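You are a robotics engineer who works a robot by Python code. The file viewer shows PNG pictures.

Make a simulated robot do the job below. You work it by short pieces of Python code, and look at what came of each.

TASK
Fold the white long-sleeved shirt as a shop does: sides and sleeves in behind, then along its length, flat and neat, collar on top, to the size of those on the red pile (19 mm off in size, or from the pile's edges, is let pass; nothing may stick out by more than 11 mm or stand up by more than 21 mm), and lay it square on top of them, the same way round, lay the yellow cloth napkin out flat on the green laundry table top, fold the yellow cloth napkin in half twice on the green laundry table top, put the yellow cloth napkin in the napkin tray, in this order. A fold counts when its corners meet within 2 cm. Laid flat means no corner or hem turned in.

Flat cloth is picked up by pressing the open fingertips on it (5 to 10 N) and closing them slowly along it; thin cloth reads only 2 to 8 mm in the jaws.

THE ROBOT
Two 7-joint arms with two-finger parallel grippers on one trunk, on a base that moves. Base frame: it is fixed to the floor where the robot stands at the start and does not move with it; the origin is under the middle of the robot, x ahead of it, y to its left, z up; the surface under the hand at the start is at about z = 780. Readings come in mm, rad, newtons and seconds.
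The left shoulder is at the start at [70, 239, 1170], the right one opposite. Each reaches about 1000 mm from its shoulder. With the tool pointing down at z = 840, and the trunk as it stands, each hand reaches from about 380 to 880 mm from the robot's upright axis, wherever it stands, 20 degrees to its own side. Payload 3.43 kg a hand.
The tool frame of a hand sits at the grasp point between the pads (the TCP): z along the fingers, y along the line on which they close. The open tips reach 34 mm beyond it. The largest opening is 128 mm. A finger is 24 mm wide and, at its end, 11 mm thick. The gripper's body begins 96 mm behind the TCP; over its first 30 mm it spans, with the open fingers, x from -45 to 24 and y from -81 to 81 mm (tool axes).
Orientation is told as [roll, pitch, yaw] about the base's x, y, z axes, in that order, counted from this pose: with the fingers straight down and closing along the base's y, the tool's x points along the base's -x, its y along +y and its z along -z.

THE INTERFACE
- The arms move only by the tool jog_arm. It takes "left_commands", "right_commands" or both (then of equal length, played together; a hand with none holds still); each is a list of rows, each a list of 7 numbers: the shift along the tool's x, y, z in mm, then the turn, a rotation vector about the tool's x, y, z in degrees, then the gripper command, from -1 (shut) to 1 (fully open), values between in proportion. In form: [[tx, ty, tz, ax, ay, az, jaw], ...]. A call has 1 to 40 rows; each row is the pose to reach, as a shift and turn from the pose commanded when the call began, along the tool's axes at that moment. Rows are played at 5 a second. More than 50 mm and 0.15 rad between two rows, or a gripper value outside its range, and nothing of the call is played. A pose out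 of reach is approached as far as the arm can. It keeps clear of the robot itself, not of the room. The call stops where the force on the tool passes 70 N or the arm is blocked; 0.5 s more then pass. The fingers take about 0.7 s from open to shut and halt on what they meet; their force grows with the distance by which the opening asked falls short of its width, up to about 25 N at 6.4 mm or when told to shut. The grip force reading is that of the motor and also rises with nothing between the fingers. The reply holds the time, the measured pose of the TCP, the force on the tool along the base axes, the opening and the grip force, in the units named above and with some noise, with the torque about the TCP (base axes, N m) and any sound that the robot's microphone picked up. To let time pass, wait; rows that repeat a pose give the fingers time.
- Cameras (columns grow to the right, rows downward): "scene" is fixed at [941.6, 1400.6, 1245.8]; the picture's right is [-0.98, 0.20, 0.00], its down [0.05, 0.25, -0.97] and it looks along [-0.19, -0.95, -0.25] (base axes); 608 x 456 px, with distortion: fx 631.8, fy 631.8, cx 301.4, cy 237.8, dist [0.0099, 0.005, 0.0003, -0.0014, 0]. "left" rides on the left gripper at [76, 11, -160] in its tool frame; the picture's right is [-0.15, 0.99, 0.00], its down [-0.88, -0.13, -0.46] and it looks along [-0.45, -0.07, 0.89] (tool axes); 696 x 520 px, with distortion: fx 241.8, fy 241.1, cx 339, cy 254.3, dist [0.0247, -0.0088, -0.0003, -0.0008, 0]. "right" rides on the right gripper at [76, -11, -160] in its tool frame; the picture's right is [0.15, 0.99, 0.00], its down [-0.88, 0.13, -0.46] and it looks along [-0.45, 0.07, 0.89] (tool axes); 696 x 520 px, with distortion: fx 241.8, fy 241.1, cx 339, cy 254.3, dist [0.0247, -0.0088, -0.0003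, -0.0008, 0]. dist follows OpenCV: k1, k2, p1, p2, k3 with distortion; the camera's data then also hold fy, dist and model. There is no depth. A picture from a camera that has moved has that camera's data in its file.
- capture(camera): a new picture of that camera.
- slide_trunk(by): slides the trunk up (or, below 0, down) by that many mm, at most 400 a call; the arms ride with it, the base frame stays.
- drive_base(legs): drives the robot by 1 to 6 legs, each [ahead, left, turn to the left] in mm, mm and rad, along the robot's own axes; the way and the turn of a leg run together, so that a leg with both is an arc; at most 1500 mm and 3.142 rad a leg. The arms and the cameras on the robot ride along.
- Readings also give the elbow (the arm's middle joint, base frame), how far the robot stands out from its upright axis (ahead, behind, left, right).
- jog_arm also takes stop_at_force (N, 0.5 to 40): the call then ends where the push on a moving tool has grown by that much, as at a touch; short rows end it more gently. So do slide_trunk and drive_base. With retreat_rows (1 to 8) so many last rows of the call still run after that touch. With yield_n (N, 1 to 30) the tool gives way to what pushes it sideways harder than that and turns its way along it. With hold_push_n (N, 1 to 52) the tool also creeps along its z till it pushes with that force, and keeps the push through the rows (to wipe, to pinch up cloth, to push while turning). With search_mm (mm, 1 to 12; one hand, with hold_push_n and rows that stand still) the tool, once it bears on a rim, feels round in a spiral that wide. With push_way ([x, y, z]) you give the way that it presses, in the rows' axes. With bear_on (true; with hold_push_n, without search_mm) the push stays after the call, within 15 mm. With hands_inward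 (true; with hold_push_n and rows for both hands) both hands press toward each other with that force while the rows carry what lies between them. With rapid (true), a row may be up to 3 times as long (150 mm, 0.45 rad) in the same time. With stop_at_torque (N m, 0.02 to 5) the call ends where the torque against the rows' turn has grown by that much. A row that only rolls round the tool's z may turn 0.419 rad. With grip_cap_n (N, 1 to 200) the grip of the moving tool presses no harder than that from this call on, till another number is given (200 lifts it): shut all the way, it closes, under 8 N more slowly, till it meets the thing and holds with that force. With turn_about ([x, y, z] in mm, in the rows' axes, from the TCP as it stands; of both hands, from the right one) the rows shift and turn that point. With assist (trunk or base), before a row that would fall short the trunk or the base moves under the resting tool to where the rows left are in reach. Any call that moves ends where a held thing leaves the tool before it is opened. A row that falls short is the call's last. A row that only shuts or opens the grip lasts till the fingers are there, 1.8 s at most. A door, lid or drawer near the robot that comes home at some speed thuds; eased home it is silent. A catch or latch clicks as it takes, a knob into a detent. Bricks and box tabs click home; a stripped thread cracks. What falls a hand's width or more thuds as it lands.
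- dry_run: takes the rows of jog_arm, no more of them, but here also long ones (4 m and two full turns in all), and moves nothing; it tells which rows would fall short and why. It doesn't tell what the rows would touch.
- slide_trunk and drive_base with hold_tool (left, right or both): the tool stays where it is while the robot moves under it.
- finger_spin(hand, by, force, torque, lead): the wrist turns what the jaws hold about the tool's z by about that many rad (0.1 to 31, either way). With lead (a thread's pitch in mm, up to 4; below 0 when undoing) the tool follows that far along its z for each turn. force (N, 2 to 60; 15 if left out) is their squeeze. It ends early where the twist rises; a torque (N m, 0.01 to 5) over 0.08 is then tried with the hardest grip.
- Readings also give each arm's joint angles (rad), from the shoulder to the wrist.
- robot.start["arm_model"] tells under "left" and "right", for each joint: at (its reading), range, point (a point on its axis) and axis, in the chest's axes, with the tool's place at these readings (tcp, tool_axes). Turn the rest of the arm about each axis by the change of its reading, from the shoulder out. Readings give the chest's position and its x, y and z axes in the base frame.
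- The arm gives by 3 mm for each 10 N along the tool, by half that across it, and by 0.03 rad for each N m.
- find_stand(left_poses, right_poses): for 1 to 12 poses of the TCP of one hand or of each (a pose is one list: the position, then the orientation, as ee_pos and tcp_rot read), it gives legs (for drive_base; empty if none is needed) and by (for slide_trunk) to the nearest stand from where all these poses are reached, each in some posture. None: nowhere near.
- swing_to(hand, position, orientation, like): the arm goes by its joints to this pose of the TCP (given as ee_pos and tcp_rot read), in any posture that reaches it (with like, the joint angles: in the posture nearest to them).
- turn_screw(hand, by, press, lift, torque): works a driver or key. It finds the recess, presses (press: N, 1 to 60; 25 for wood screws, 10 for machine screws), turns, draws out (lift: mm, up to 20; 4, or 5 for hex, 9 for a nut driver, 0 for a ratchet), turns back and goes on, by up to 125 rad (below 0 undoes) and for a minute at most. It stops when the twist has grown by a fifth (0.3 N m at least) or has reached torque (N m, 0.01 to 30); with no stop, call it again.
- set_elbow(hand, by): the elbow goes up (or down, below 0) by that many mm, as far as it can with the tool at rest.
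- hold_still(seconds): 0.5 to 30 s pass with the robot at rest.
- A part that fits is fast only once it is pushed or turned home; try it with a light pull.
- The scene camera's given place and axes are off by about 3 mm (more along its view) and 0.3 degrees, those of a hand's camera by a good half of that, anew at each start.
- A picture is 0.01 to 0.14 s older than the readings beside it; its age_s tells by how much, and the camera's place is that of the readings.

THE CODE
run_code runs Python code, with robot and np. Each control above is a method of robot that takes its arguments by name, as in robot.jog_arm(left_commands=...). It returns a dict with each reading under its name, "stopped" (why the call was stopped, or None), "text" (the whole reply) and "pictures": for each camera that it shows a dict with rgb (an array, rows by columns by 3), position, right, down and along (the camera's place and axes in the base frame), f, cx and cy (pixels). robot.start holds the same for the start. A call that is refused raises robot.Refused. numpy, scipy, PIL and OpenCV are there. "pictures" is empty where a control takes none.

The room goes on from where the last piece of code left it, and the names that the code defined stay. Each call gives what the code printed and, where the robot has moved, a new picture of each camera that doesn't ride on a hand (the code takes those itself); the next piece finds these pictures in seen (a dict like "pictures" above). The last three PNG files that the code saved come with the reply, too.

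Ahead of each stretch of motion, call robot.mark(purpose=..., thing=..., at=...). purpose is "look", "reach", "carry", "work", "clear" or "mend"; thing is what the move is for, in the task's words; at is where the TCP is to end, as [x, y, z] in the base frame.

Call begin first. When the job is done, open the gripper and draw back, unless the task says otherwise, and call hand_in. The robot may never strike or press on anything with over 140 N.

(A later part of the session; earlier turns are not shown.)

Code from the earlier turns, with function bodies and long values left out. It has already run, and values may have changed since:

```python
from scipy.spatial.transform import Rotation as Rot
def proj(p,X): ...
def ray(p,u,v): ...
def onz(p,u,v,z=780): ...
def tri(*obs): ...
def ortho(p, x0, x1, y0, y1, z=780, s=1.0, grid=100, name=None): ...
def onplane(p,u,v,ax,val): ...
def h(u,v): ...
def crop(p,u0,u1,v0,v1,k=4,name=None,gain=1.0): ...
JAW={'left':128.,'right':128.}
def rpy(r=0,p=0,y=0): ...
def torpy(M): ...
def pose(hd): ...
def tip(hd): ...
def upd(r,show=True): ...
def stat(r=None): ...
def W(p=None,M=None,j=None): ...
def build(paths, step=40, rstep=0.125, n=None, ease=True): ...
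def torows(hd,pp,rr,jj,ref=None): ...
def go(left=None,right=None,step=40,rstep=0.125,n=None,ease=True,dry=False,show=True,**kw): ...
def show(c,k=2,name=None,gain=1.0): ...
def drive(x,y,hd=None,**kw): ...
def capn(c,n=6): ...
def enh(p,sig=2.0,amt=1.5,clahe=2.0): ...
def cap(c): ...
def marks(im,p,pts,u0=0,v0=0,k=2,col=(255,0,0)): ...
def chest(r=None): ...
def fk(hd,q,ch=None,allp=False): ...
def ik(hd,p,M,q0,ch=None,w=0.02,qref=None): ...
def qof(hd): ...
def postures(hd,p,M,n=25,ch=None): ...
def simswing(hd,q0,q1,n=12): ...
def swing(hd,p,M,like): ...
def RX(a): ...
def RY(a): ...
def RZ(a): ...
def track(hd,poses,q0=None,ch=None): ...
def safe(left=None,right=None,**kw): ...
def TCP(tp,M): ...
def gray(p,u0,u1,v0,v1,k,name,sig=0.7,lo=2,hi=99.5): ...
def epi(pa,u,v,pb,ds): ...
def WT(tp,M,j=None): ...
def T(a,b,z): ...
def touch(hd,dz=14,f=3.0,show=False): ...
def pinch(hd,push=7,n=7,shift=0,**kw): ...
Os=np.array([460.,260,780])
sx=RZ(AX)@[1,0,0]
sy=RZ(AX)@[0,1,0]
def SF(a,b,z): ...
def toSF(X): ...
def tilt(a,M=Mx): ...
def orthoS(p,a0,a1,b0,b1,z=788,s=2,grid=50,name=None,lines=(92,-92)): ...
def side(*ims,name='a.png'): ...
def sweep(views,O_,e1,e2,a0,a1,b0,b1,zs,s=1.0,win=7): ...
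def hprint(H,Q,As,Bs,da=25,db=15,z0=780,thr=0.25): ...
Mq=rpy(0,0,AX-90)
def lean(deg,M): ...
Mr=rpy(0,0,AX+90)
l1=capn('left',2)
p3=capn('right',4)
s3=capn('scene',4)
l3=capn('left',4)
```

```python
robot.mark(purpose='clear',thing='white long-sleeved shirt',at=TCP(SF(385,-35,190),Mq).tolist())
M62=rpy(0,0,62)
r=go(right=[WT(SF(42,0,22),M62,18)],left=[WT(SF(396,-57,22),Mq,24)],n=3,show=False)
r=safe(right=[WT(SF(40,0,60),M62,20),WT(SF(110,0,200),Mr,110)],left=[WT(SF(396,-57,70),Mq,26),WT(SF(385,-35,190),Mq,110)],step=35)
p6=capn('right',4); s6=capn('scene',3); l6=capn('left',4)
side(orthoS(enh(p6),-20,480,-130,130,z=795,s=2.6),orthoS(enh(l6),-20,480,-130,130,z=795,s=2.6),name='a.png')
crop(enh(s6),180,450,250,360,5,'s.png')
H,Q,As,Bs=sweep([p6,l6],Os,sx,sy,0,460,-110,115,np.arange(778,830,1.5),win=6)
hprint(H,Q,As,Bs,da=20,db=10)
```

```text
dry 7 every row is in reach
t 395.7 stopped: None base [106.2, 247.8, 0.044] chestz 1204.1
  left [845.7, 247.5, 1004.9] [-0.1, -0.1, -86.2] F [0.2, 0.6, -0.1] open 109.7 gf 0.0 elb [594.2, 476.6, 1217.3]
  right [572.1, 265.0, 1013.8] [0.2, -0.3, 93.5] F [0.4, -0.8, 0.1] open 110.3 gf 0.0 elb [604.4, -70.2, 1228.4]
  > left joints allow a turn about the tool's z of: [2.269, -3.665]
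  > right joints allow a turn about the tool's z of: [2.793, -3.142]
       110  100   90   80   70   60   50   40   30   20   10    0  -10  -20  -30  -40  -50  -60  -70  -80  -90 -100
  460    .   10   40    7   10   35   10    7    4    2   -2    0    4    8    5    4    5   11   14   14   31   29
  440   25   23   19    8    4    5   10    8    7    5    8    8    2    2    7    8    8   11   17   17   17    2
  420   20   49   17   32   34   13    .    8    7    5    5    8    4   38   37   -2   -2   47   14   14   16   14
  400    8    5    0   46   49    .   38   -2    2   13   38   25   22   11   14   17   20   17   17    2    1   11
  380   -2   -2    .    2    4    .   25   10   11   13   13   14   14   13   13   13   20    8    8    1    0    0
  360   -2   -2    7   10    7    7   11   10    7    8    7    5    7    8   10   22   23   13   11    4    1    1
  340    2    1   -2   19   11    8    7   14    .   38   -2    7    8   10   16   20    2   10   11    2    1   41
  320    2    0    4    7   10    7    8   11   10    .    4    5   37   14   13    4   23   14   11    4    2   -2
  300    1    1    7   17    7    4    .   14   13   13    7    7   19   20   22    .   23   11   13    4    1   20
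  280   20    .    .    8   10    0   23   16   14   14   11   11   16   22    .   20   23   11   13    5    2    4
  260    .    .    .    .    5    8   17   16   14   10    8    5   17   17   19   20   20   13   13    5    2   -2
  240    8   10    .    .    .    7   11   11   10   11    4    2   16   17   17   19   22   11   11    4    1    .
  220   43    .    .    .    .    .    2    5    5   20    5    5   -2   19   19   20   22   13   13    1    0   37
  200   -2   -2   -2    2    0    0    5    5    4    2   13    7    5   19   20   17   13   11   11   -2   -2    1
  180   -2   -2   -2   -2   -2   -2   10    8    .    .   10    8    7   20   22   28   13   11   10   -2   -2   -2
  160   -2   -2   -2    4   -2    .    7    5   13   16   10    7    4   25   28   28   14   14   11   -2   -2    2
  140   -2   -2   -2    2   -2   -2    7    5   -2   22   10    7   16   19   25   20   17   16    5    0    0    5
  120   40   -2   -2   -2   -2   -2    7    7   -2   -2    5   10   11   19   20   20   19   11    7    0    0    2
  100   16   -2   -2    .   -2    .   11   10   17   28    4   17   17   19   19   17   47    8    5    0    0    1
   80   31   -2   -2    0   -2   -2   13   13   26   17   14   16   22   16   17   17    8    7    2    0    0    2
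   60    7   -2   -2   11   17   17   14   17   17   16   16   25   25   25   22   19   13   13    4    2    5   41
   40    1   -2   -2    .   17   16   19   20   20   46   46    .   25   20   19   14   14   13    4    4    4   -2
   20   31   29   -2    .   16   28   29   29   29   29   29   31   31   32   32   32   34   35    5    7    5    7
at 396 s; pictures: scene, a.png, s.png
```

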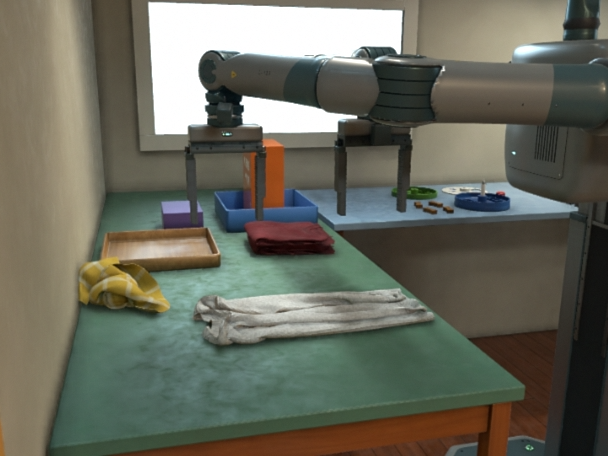

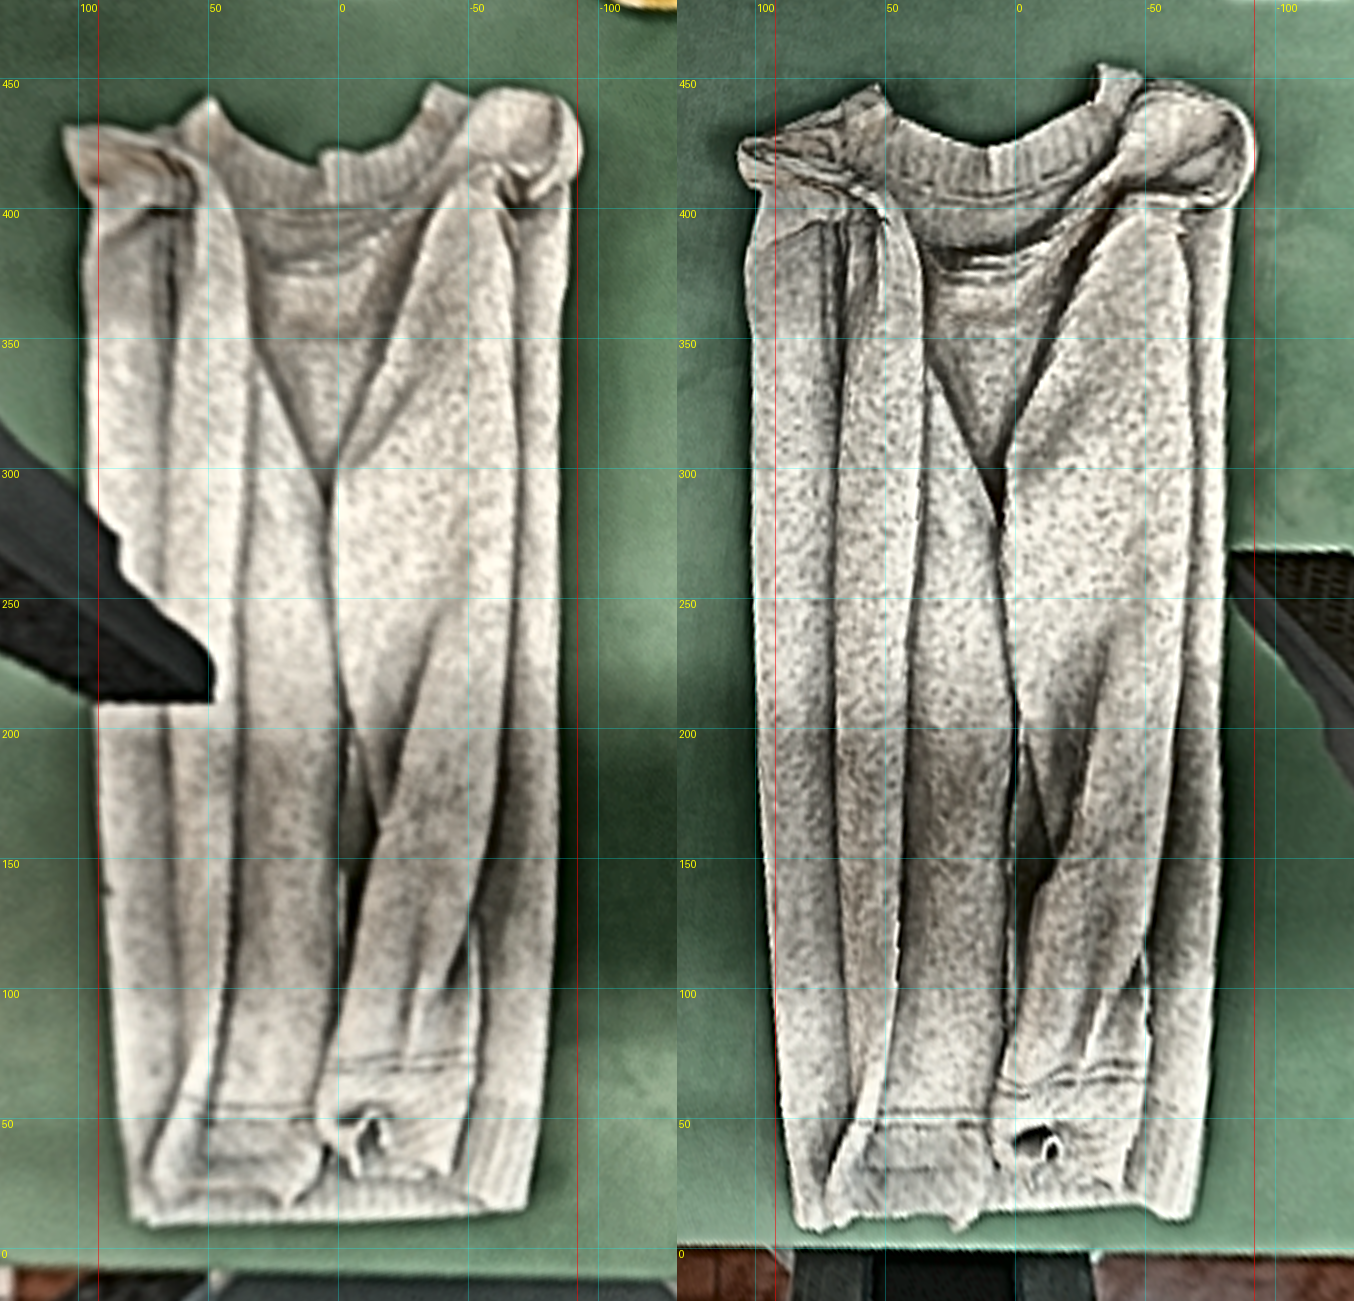

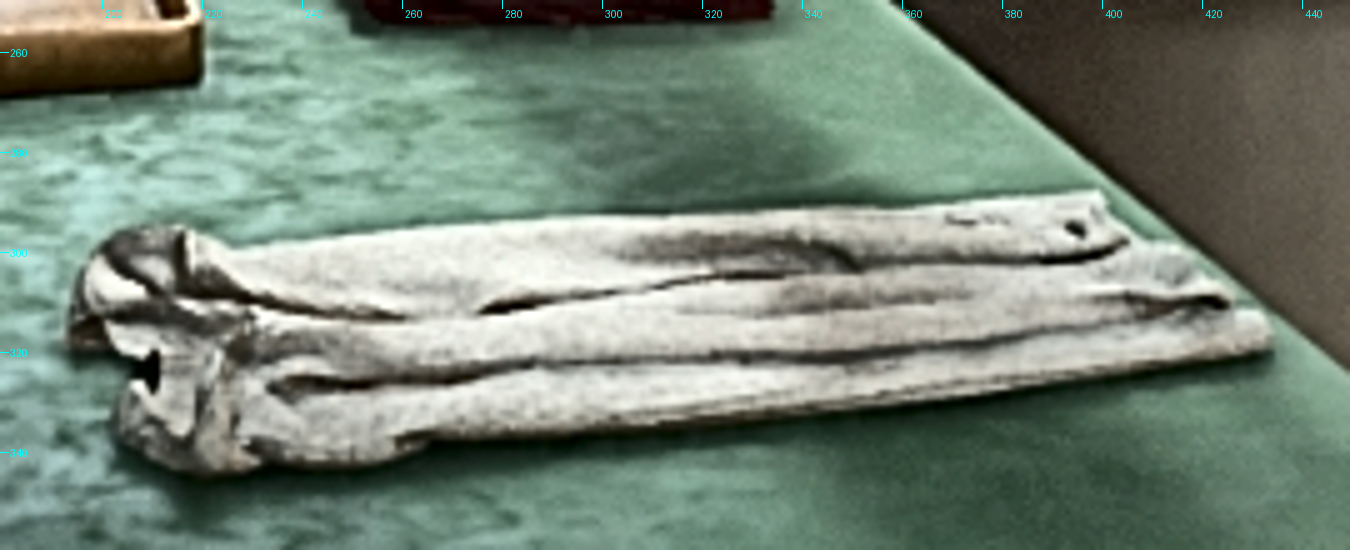

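```python
robot.mark(purpose='work',thing='white long-sleeved shirt',at=TCP(SF(16,-76,8),Mr).tolist())
LP=[WT(SF(260,70,170),Mq,50),WT(SF(88,78,50),Mq,0),WT(SF(88,78,19),Mq,0)]
RP=[WT(SF(95,-60,130),Mr,50),WT(SF(88,-66,50),Mr,0),WT(SF(88,-66,19),Mr,0)]
d=go(left=LP+[WT(SF(16,86,8),Mq,0)],right=RP+[WT(SF(16,-78,8),Mr,0)],dry=True)
if 'every row' in d['text']:
    r=go(left=LP,right=RP,step=40)
    p1=capn('right',2); l1=capn('left',2)
    side(crop(enh(l1),200,500,100,330,3),crop(enh(p1),200,500,100,330,3),name='a.png')
    print(toSF(tip('left')),toSF(tip('right')))
```

```text
dry 14 every row is in reach
t 399.3 stopped: None base [106.2, 247.8, 0.044] chestz 1206.3
  left [546.7, 347.7, 831.2] [0.3, 0.2, -86.4] F [-0.3, 0.2, 0.3] open 0.0 gf 19.2 elb [527.0, 680.2, 1092.7]
  right [553.8, 200.3, 833.0] [0.0, 0.4, 93.9] F [-0.5, -0.3, -0.6] open 0.1 gf 19.2 elb [574.8, -134.3, 1110.0]
  > left joints allow a turn about the tool's z of: [3.142, -2.967]
  > right joints allow a turn about the tool's z of: [3.142, -3.142]
[92.4 82.  17.2] [ 89.7 -65.8  19. ]
at 399 s; pictures: scene, a.png
```

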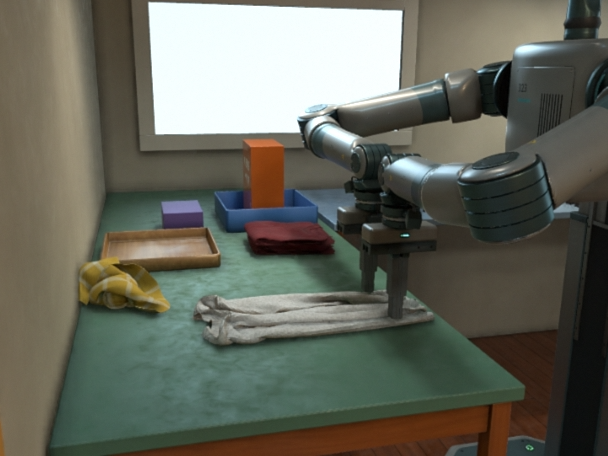

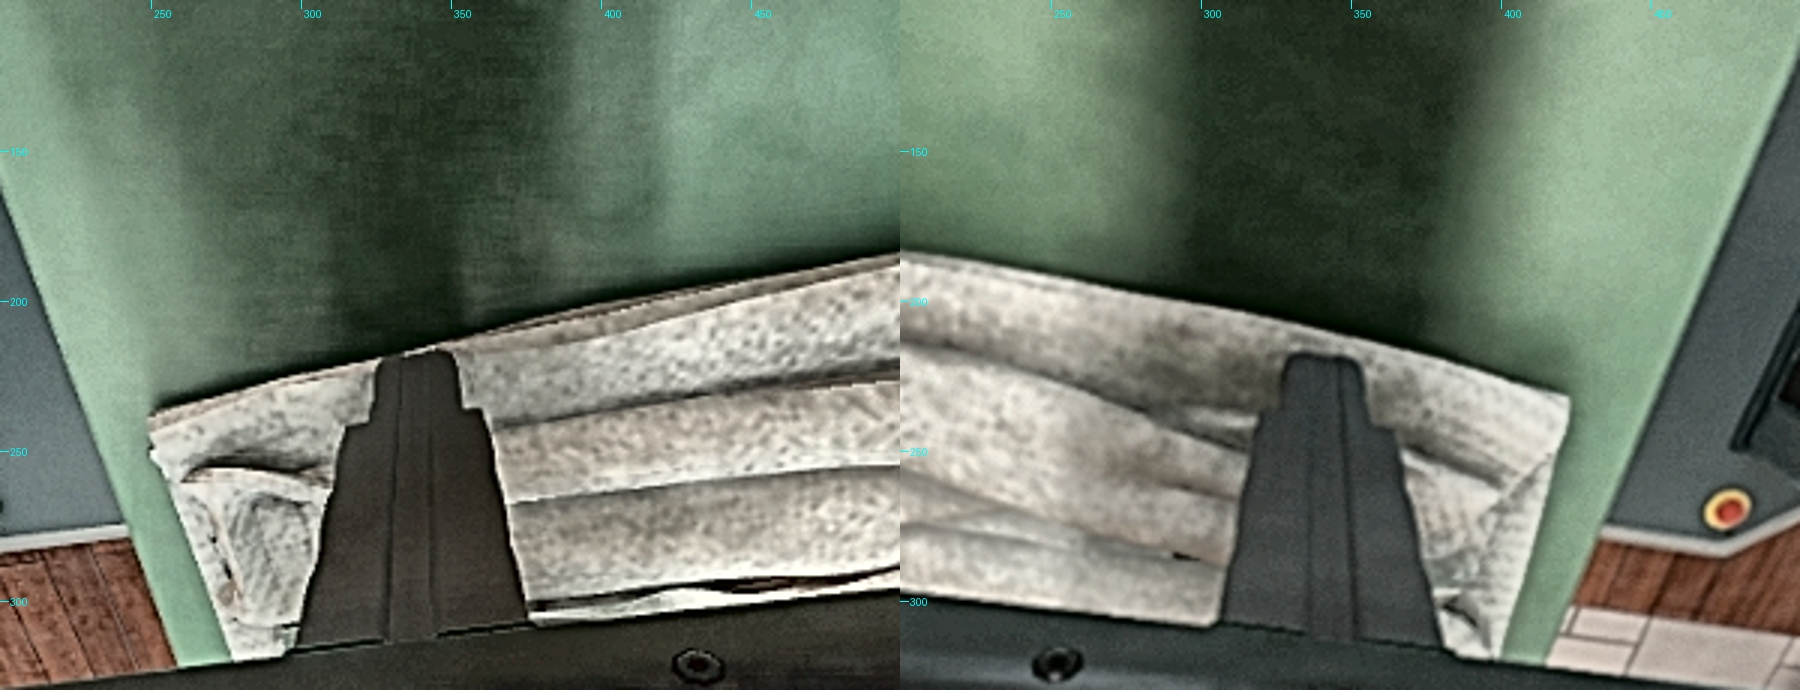

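```python
def relrows(hd,ds,j=None):
    p,M=pose(hd); j=JAW[hd] if j is None else j
    return [list(map(float,M.T@np.array(d,float)))+[0,0,0,j/64-1] for d in ds]
ez=np.array([0,0,1.])
dl=[-5*ez,-8*ez,-8*ez,-8*ez]+[-8*ez-70*t*sx+4*min(1,2*t)*sy for t in np.linspace(0,1,9)[1:]]
dr=[-6*ez,-9*ez,-9*ez,-9*ez]+[-9*ez-70*t*sx-12*min(1,2*t)*sy for t in np.linspace(0,1,9)[1:]]
r=upd(robot.jog_arm(left_commands=relrows('left',dl),right_commands=relrows('right',dr),hold_push_n=5))
print(toSF(tip('left')),toSF(tip('right')))
p1=capn('right',2); l1=capn('left',2); s1=capn('scene',3)
side(crop(enh(l1),200,600,100,330,2),crop(enh(p1),100,500,100,330,2),name='a.png')
crop(enh(s1),200,490,250,370,5,'s.png')
```

```text
t 402.2 stopped: None base [106.2, 247.8, 0.044] chestz 1206.1
  left [476.6, 346.3, 819.2] [0.6, -0.1, -86.4] F [1.7, -0.9, 5.3] open 0.0 gf 19.2 elb [523.2, 678.8, 1063.2]
  right [484.1, 185.0, 818.6] [-0.3, -0.1, 93.9] F [1.5, 1.4, 5.2] open 0.1 gf 20.4 elb [565.4, -140.5, 1084.1]
  > left joints allow a turn about the tool's z of: [3.665, -2.967]
  > right joints allow a turn about the tool's z of: [2.967, -3.665]
[22.5 85.   5.2] [ 19.4 -76.4   4.6]
at 403 s; pictures: scene, a.png, s.png
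```

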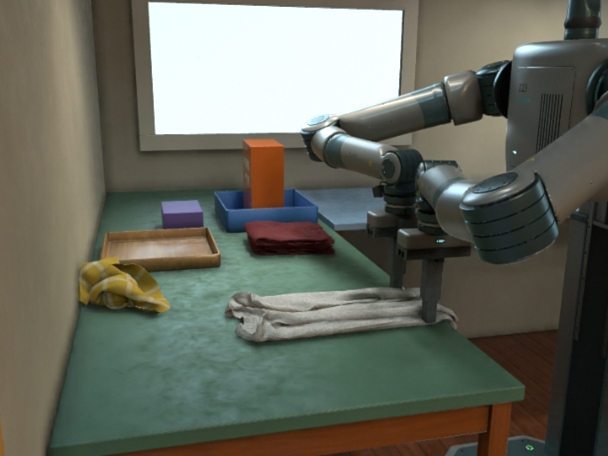

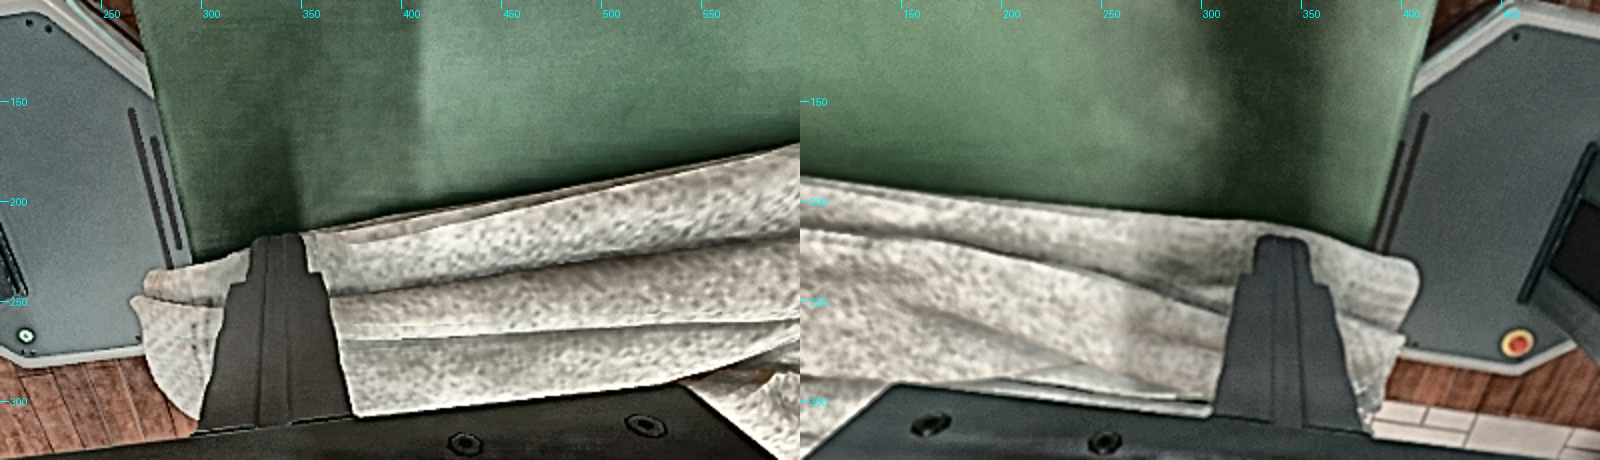

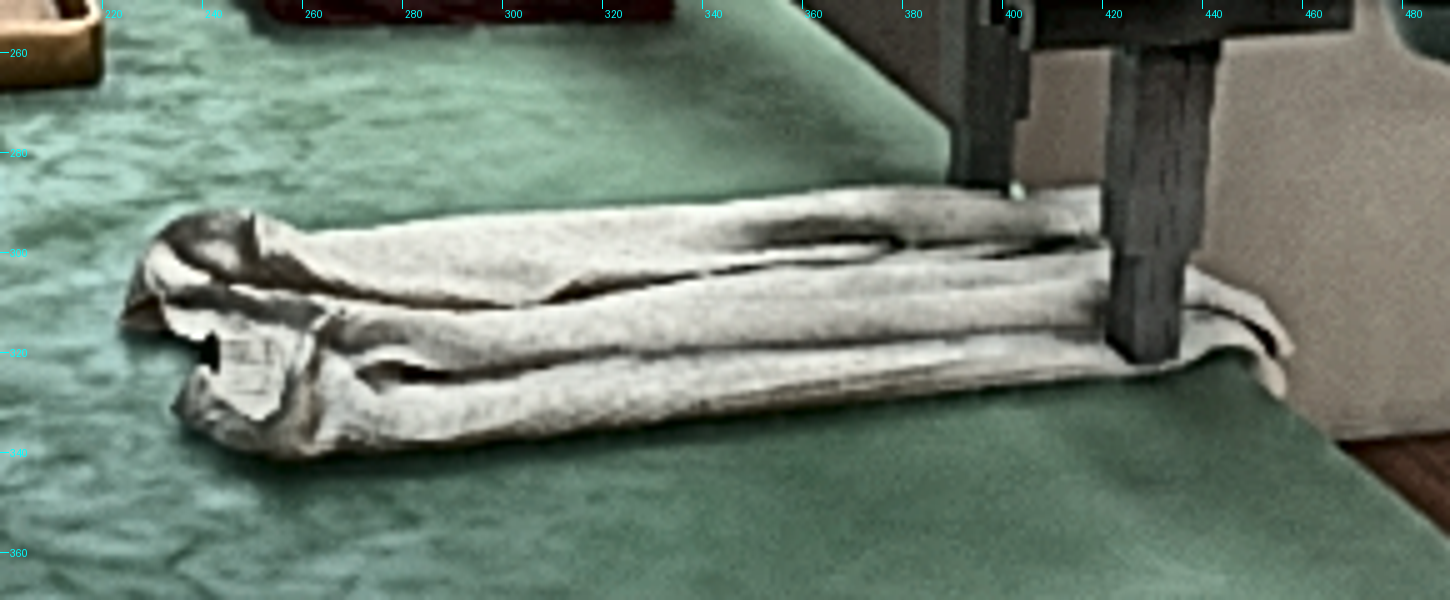

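```python
robot.mark(purpose='reach',thing='white long-sleeved shirt (shoulders)',at=TCP(SF(352,78,85),Mq).tolist())
r=safe(left=[WT(SF(22,85,45),Mq,0),WT(SF(190,85,130),Mq,60),WT(SF(345,78,90),Mq,60)],right=[WT(SF(19,-76,45),Mr,0),WT(SF(190,-72,130),Mr,60),WT(SF(352,-66,90),Mr,60)],step=40)
p6=capn('right',4); s6=capn('scene',3); l6=capn('left',4)
side(orthoS(enh(l6),150,420,-130,130,z=795,s=3.4),orthoS(enh(p6),150,420,-130,130,z=795,s=3.4),name='a.png')
side(crop(enh(l6),200,480,130,330,3),crop(enh(p6),200,480,130,330,3),name='b.png')
crop(enh(s6),200,490,250,370,5,'s.png')
```

```text
dry 12 every row is in reach
t 406.5 stopped: None base [106.2, 247.8, 0.044] chestz 1200.6
  left [799.7, 360.4, 898.8] [-0.6, 0.1, -86.5] F [-0.3, -0.3, 0.8] open 60.3 gf 0.1 elb [568.6, 614.0, 1149.1]
  right [813.7, 217.1, 901.4] [0.2, 0.1, 93.9] F [0.3, -0.7, -0.1] open 59.5 gf 0.1 elb [606.8, -51.6, 1156.7]
  > left joints allow a turn about the tool's z of: [2.269, -3.665]
  > right joints allow a turn about the tool's z of: [3.665, -2.269]
at 407 s; pictures: scene, a.png, b.png, s.png
```

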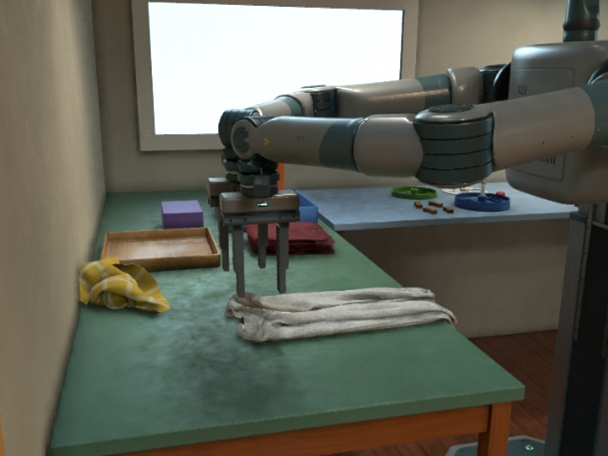

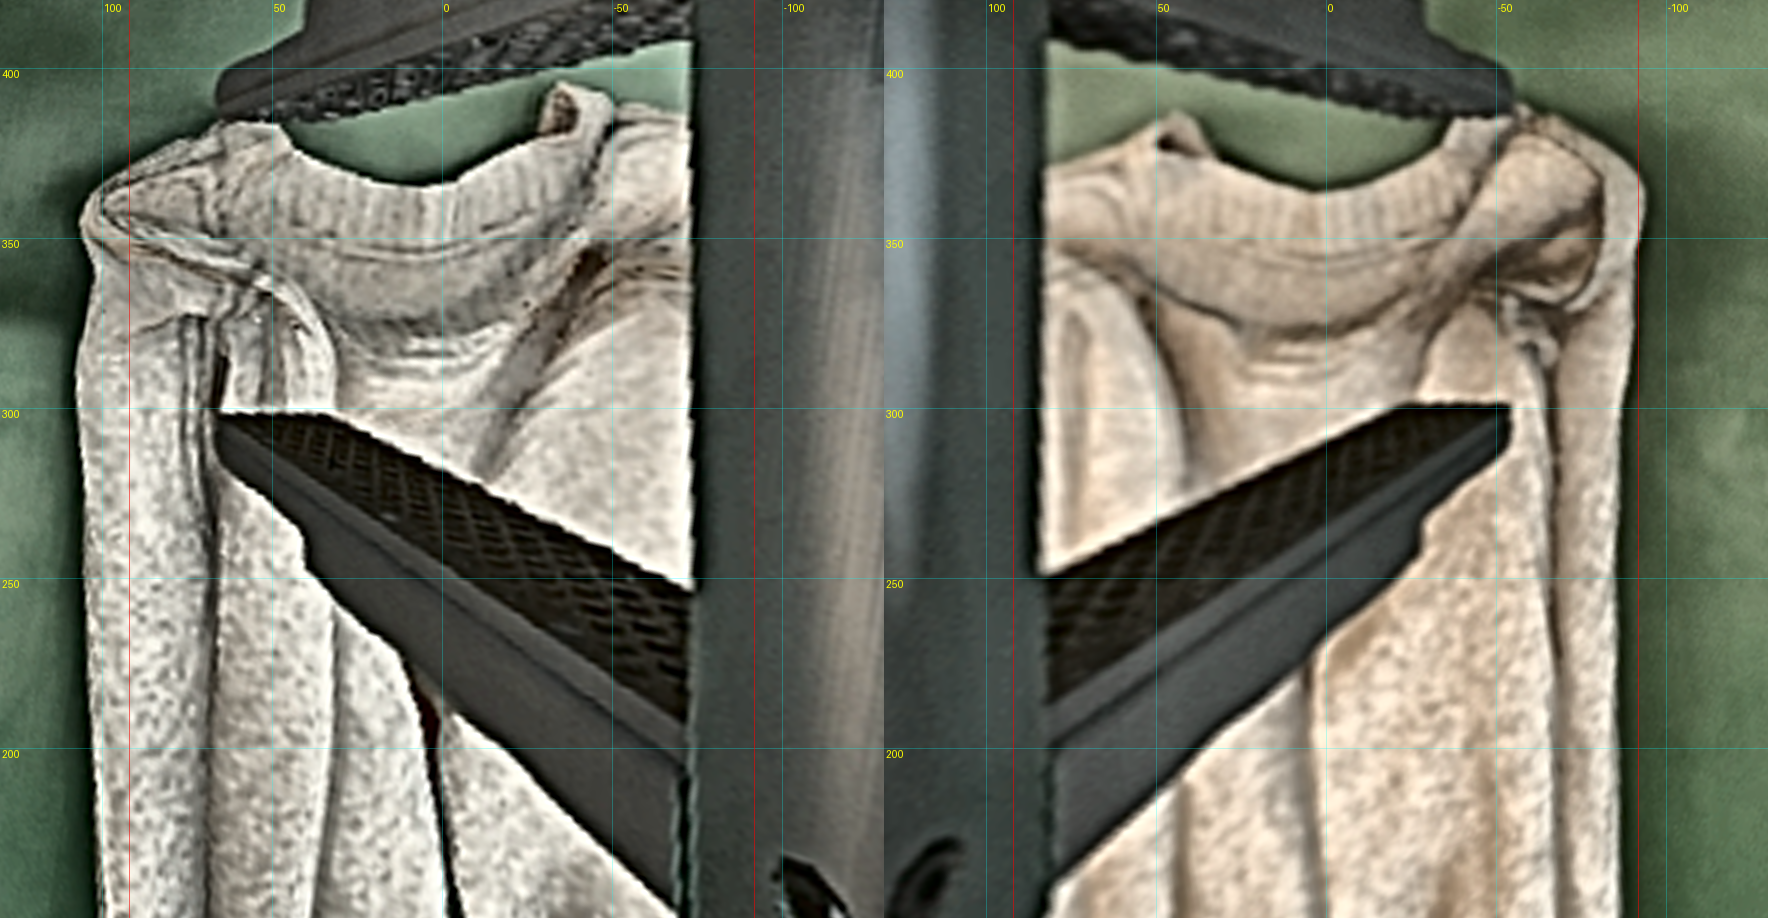

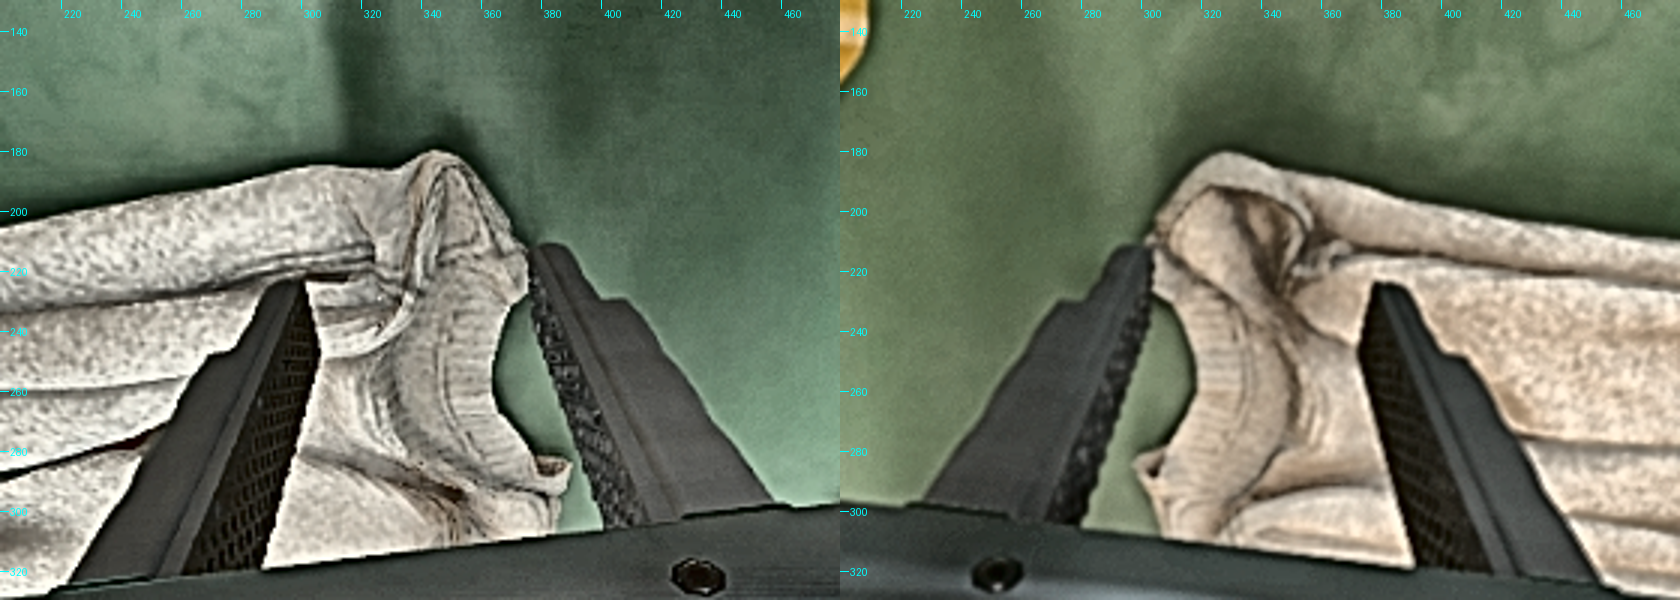

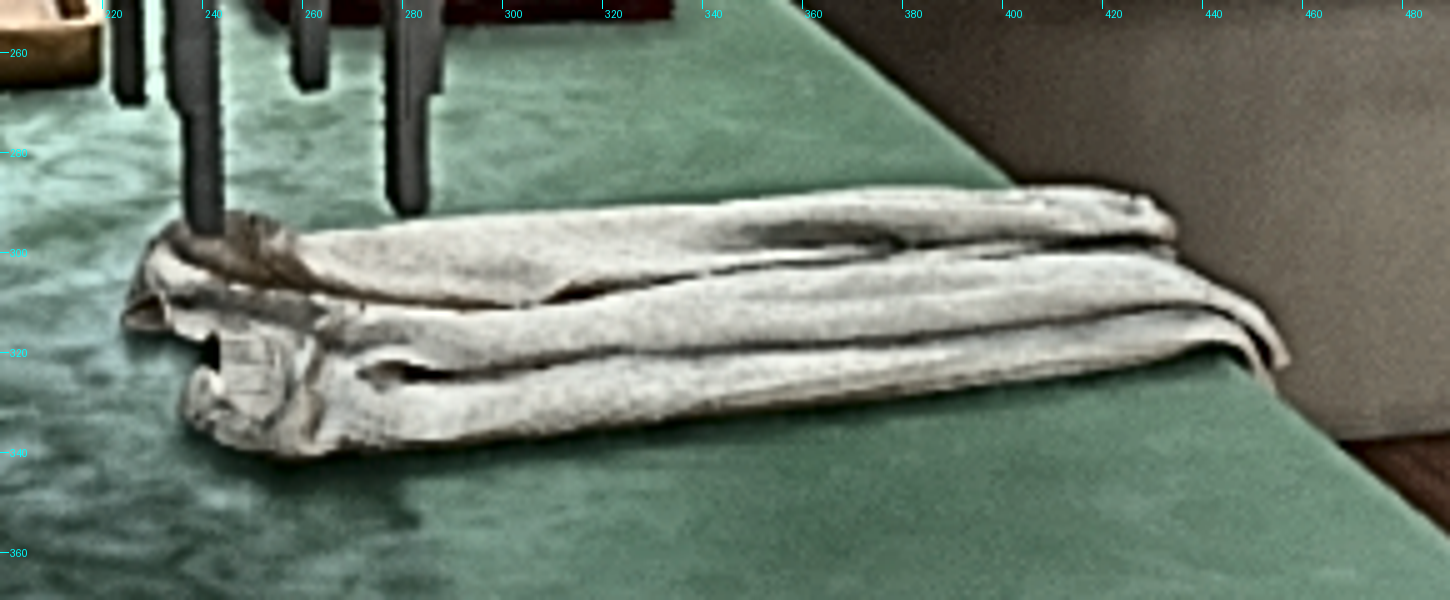

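```python
robot.mark(purpose='reach',thing='white long-sleeved shirt (shoulders)',at=TCP(SF(356,80,5),Mq).tolist())
Ml3=lean(-3,Mq); Mr3=lean(-3,Mr)
r=safe(left=[WT(SF(356,80,45),Ml3,50),WT(SF(356,80,12),Ml3,50)],right=[WT(SF(362,-68,45),Mr3,56),WT(SF(362,-68,12),Mr3,56)],step=20)
print(toSF(tip('left')),toSF(tip('right')))
p1=capn('right',2); l1=capn('left',2)
side(crop(enh(l1),220,460,130,330,4),crop(enh(p1),220,460,130,330,4),name='a.png')
```

```text
dry 5 every row is in reach
t 408.0 stopped: None base [106.2, 247.8, 0.044] chestz 1206.9
  left [812.7, 361.4, 828.0] [-2.8, 0.1, -86.1] F [0.3, 0.5, -0.2] open 50.3 gf 0.2 elb [568.2, 584.6, 1113.2]
  right [828.5, 214.6, 825.9] [3.0, 0.1, 93.6] F [-1.9, 1.2, 1.5] open 56.0 gf 0.4 elb [603.6, -23.4, 1123.1]
  > left joints allow a turn about the tool's z of: [2.269, -3.665]
  > right joints allow a turn about the tool's z of: [3.84, -2.094]
[356.9  78.5  14. ] [363.  -69.1  11.9]
at 408 s; pictures: scene, a.png
```

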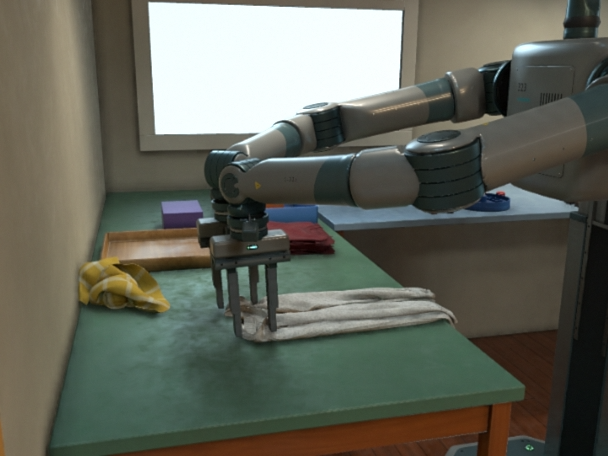

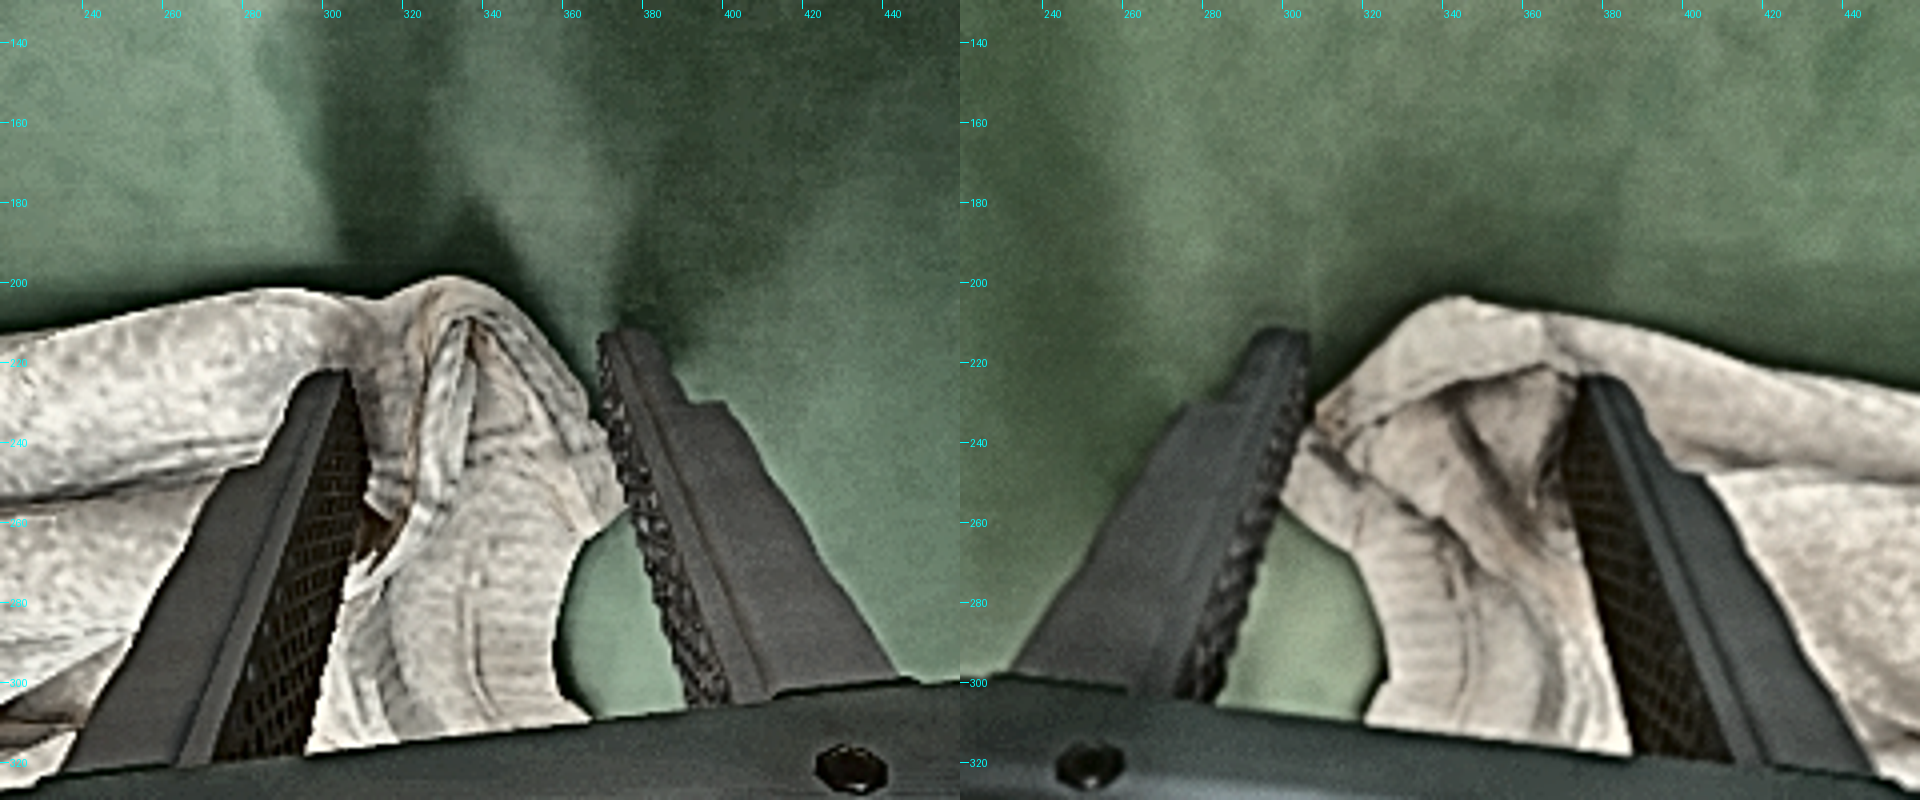

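```python
def pinch2(push=6,n=8,dz=(6,4),pre=3):
    cm={}
    for hd,d in zip(('left','right'),dz):
        j0=JAW[hd]; rows=[[0,0,d,0,0,0,j0/64-1]]*pre+[[0,0,d,0,0,0,j0*(1-i/n)/64-1] for i in range(1,n+1)]
        rows.append(rows[-1]); cm[hd+'_commands']=rows; JAW[hd]=0.
    return upd(robot.jog_arm(**cm,hold_push_n=push))
r=pinch2()
print(toSF(tip('left')),toSF(tip('right')))
p1=capn('right',2); l1=capn('left',2)
robot.mark(purpose='work',thing='white long-sleeved shirt (fold along its length)',at=TCP(SF(-9,80,45),lean(60,Mq)).tolist())
r=safe(left=[WT(SF(340,80,35),Mq,0),WT(SF(310,80,70),Mq,0)],right=[WT(SF(344,-68,35),Mr,0),WT(SF(313,-68,70),Mr,0)],step=22)
p2=capn('right',3); l2=capn('left',3); s2=capn('scene',3)
side(crop(enh(l1),240,440,150,330,3),crop(enh(p1),240,440,150,330,3),name='a.png')
side(crop(enh(l2),140,460,130,330,3),crop(enh(p2),220,540,130,330,3),name='b.png')
crop(enh(s2),200,490,230,370,5,'s.png')
```

```text
t 416.1 stopped: None base [106.2, 247.8, 0.044] chestz 1206.5
  left [810.6, 362.9, 817.9] [-2.9, -0.1, -86.3] F [-0.2, -0.4, 6.3] open 7.1 gf 8.9 elb [569.4, 585.3, 1106.3]
  right [829.2, 215.0, 821.7] [2.9, 0.4, 93.5] F [0.2, 0.1, 6.1] open 7.3 gf 10.8 elb [599.6, -20.7, 1119.4]
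  > left joints allow a turn about the tool's z of: [2.269, -3.665]
  > right joints allow a turn about the tool's z of: [3.84, -2.094]
[354.8  80.1   3.9] [363.8 -68.9   7.7]
dry 5 every row is in reach
t 417.6 stopped: None base [106.2, 247.8, 0.044] chestz 1207.5
  left [765.5, 360.1, 881.1] [0.1, 0.1, -86.2] F [-0.4, 0.1, 0.1] open 5.1 gf 25.0 elb [561.0, 631.3, 1134.6]
  right [775.2, 210.0, 882.7] [-0.1, -0.4, 93.4] F [-0.3, 1.2, 0.1] open 4.6 gf 24.9 elb [598.5, -82.5, 1142.3]
  > left joints allow a turn about the tool's z of: [2.443, -3.491]
  > right joints allow a turn about the tool's z of: [3.491, -2.443]
at 418 s; pictures: scene, a.png, b.png, s.png
```

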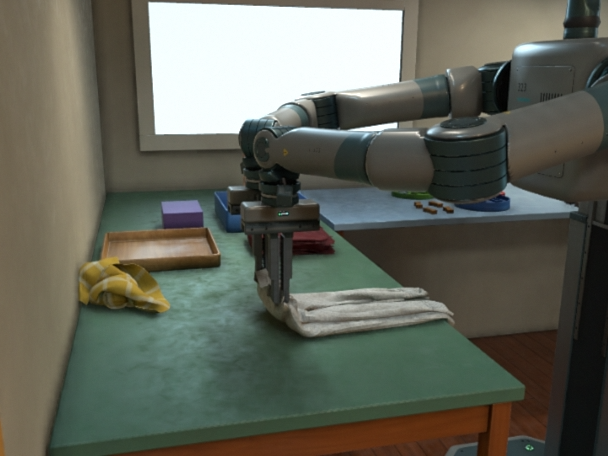

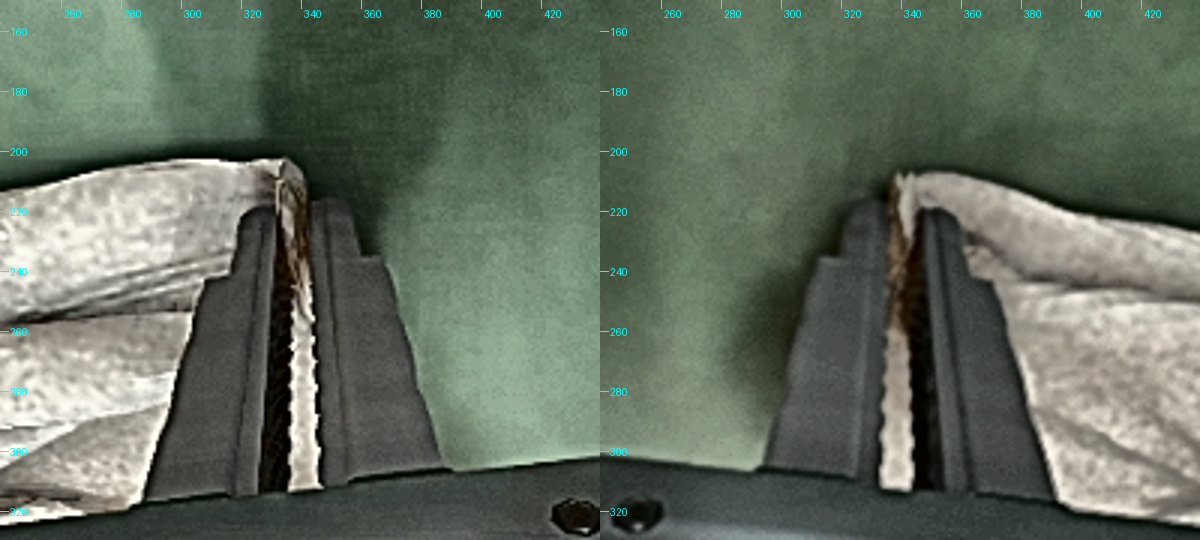

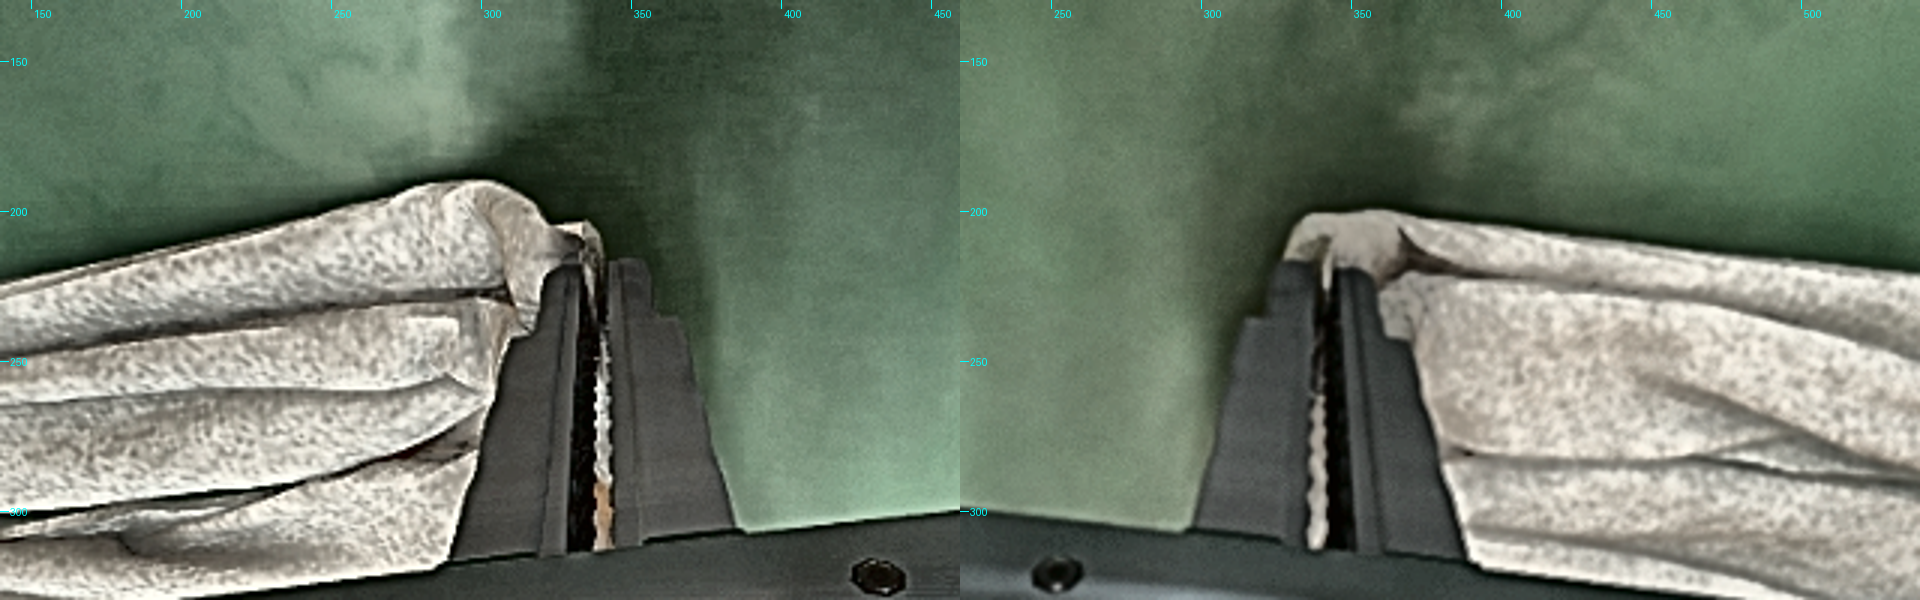

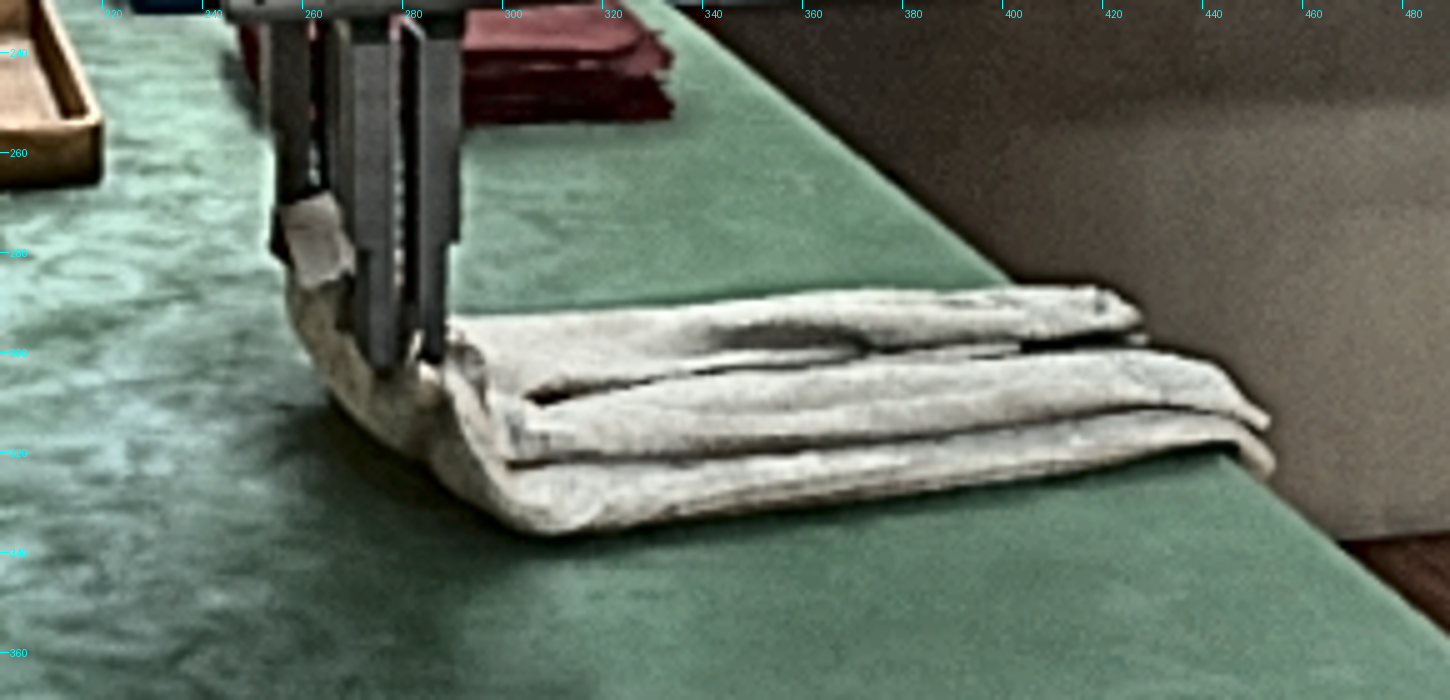

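```python
r=safe(left=[WT(SF(262,80,118),Mq,0),WT(SF(215,80,155),Mq,0)],right=[WT(SF(264,-68,118),Mr,0),WT(SF(216,-68,155),Mr,0)],step=25)
s2=capn('scene',3); crop(enh(s2),200,490,190,370,5,'s.png')
def splay(deg,M): return RZ(deg)@M if False else Rot.from_euler('z',deg,degrees=True).as_matrix()@M
for sh in (140,200):
  for ang in (60,80):
    print(sh,ang)
    go(left=[WT(SF(40+sh,80,125),lean(ang/2,Mq),0),WT(SF(0+sh,80,50),lean(ang,Mq),0)],right=[WT(SF(40+sh,-68,125),lean(ang/2,Mr),0),WT(SF(0+sh,-68,50),lean(ang,Mr),0)],dry=True)
```

```text
dry 7 every row is in reach
t 419.8 stopped: None base [106.2, 247.8, 0.044] chestz 1203.5
  left [667.8, 355.0, 970.8] [0.1, 0.1, -86.3] F [0.5, -0.1, -0.6] open 5.1 gf 24.9 elb [549.1, 672.2, 1177.5]
  right [679.7, 205.3, 967.6] [0.1, 0.0, 94.1] F [0.3, 0.3, 0.0] open 4.6 gf 25.0 elb [591.8, -120.6, 1187.3]
  > left joints allow a turn about the tool's z of: [2.793, -3.142]
  > right joints allow a turn about the tool's z of: [3.142, -2.618]
140 60
dry 10 every row is in reach
140 80
dry 13 left hand would fall short: row 11, 12, 13 (row 11: joint 3, 6 at its end (1 is at the shoulder); short by 19.0 mm and 0.105 rad; another posture of the arm reaches the last pose; with assist the robot looks for a place from which the rows are in reach)
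right hand would fall short: row 11, 12, 13 (row 11: joint 3, 6 at its end (1 is at the shoulder); short by 17.0 mm and 0.105 rad; another posture of the arm reaches the last pose; with assist the robot looks for a place from which the rows are in reach)
200 60
dry 10 every row is in reach
200 80
dry 13 every row is in reach
at 420 s; pictures: scene, s.png
```

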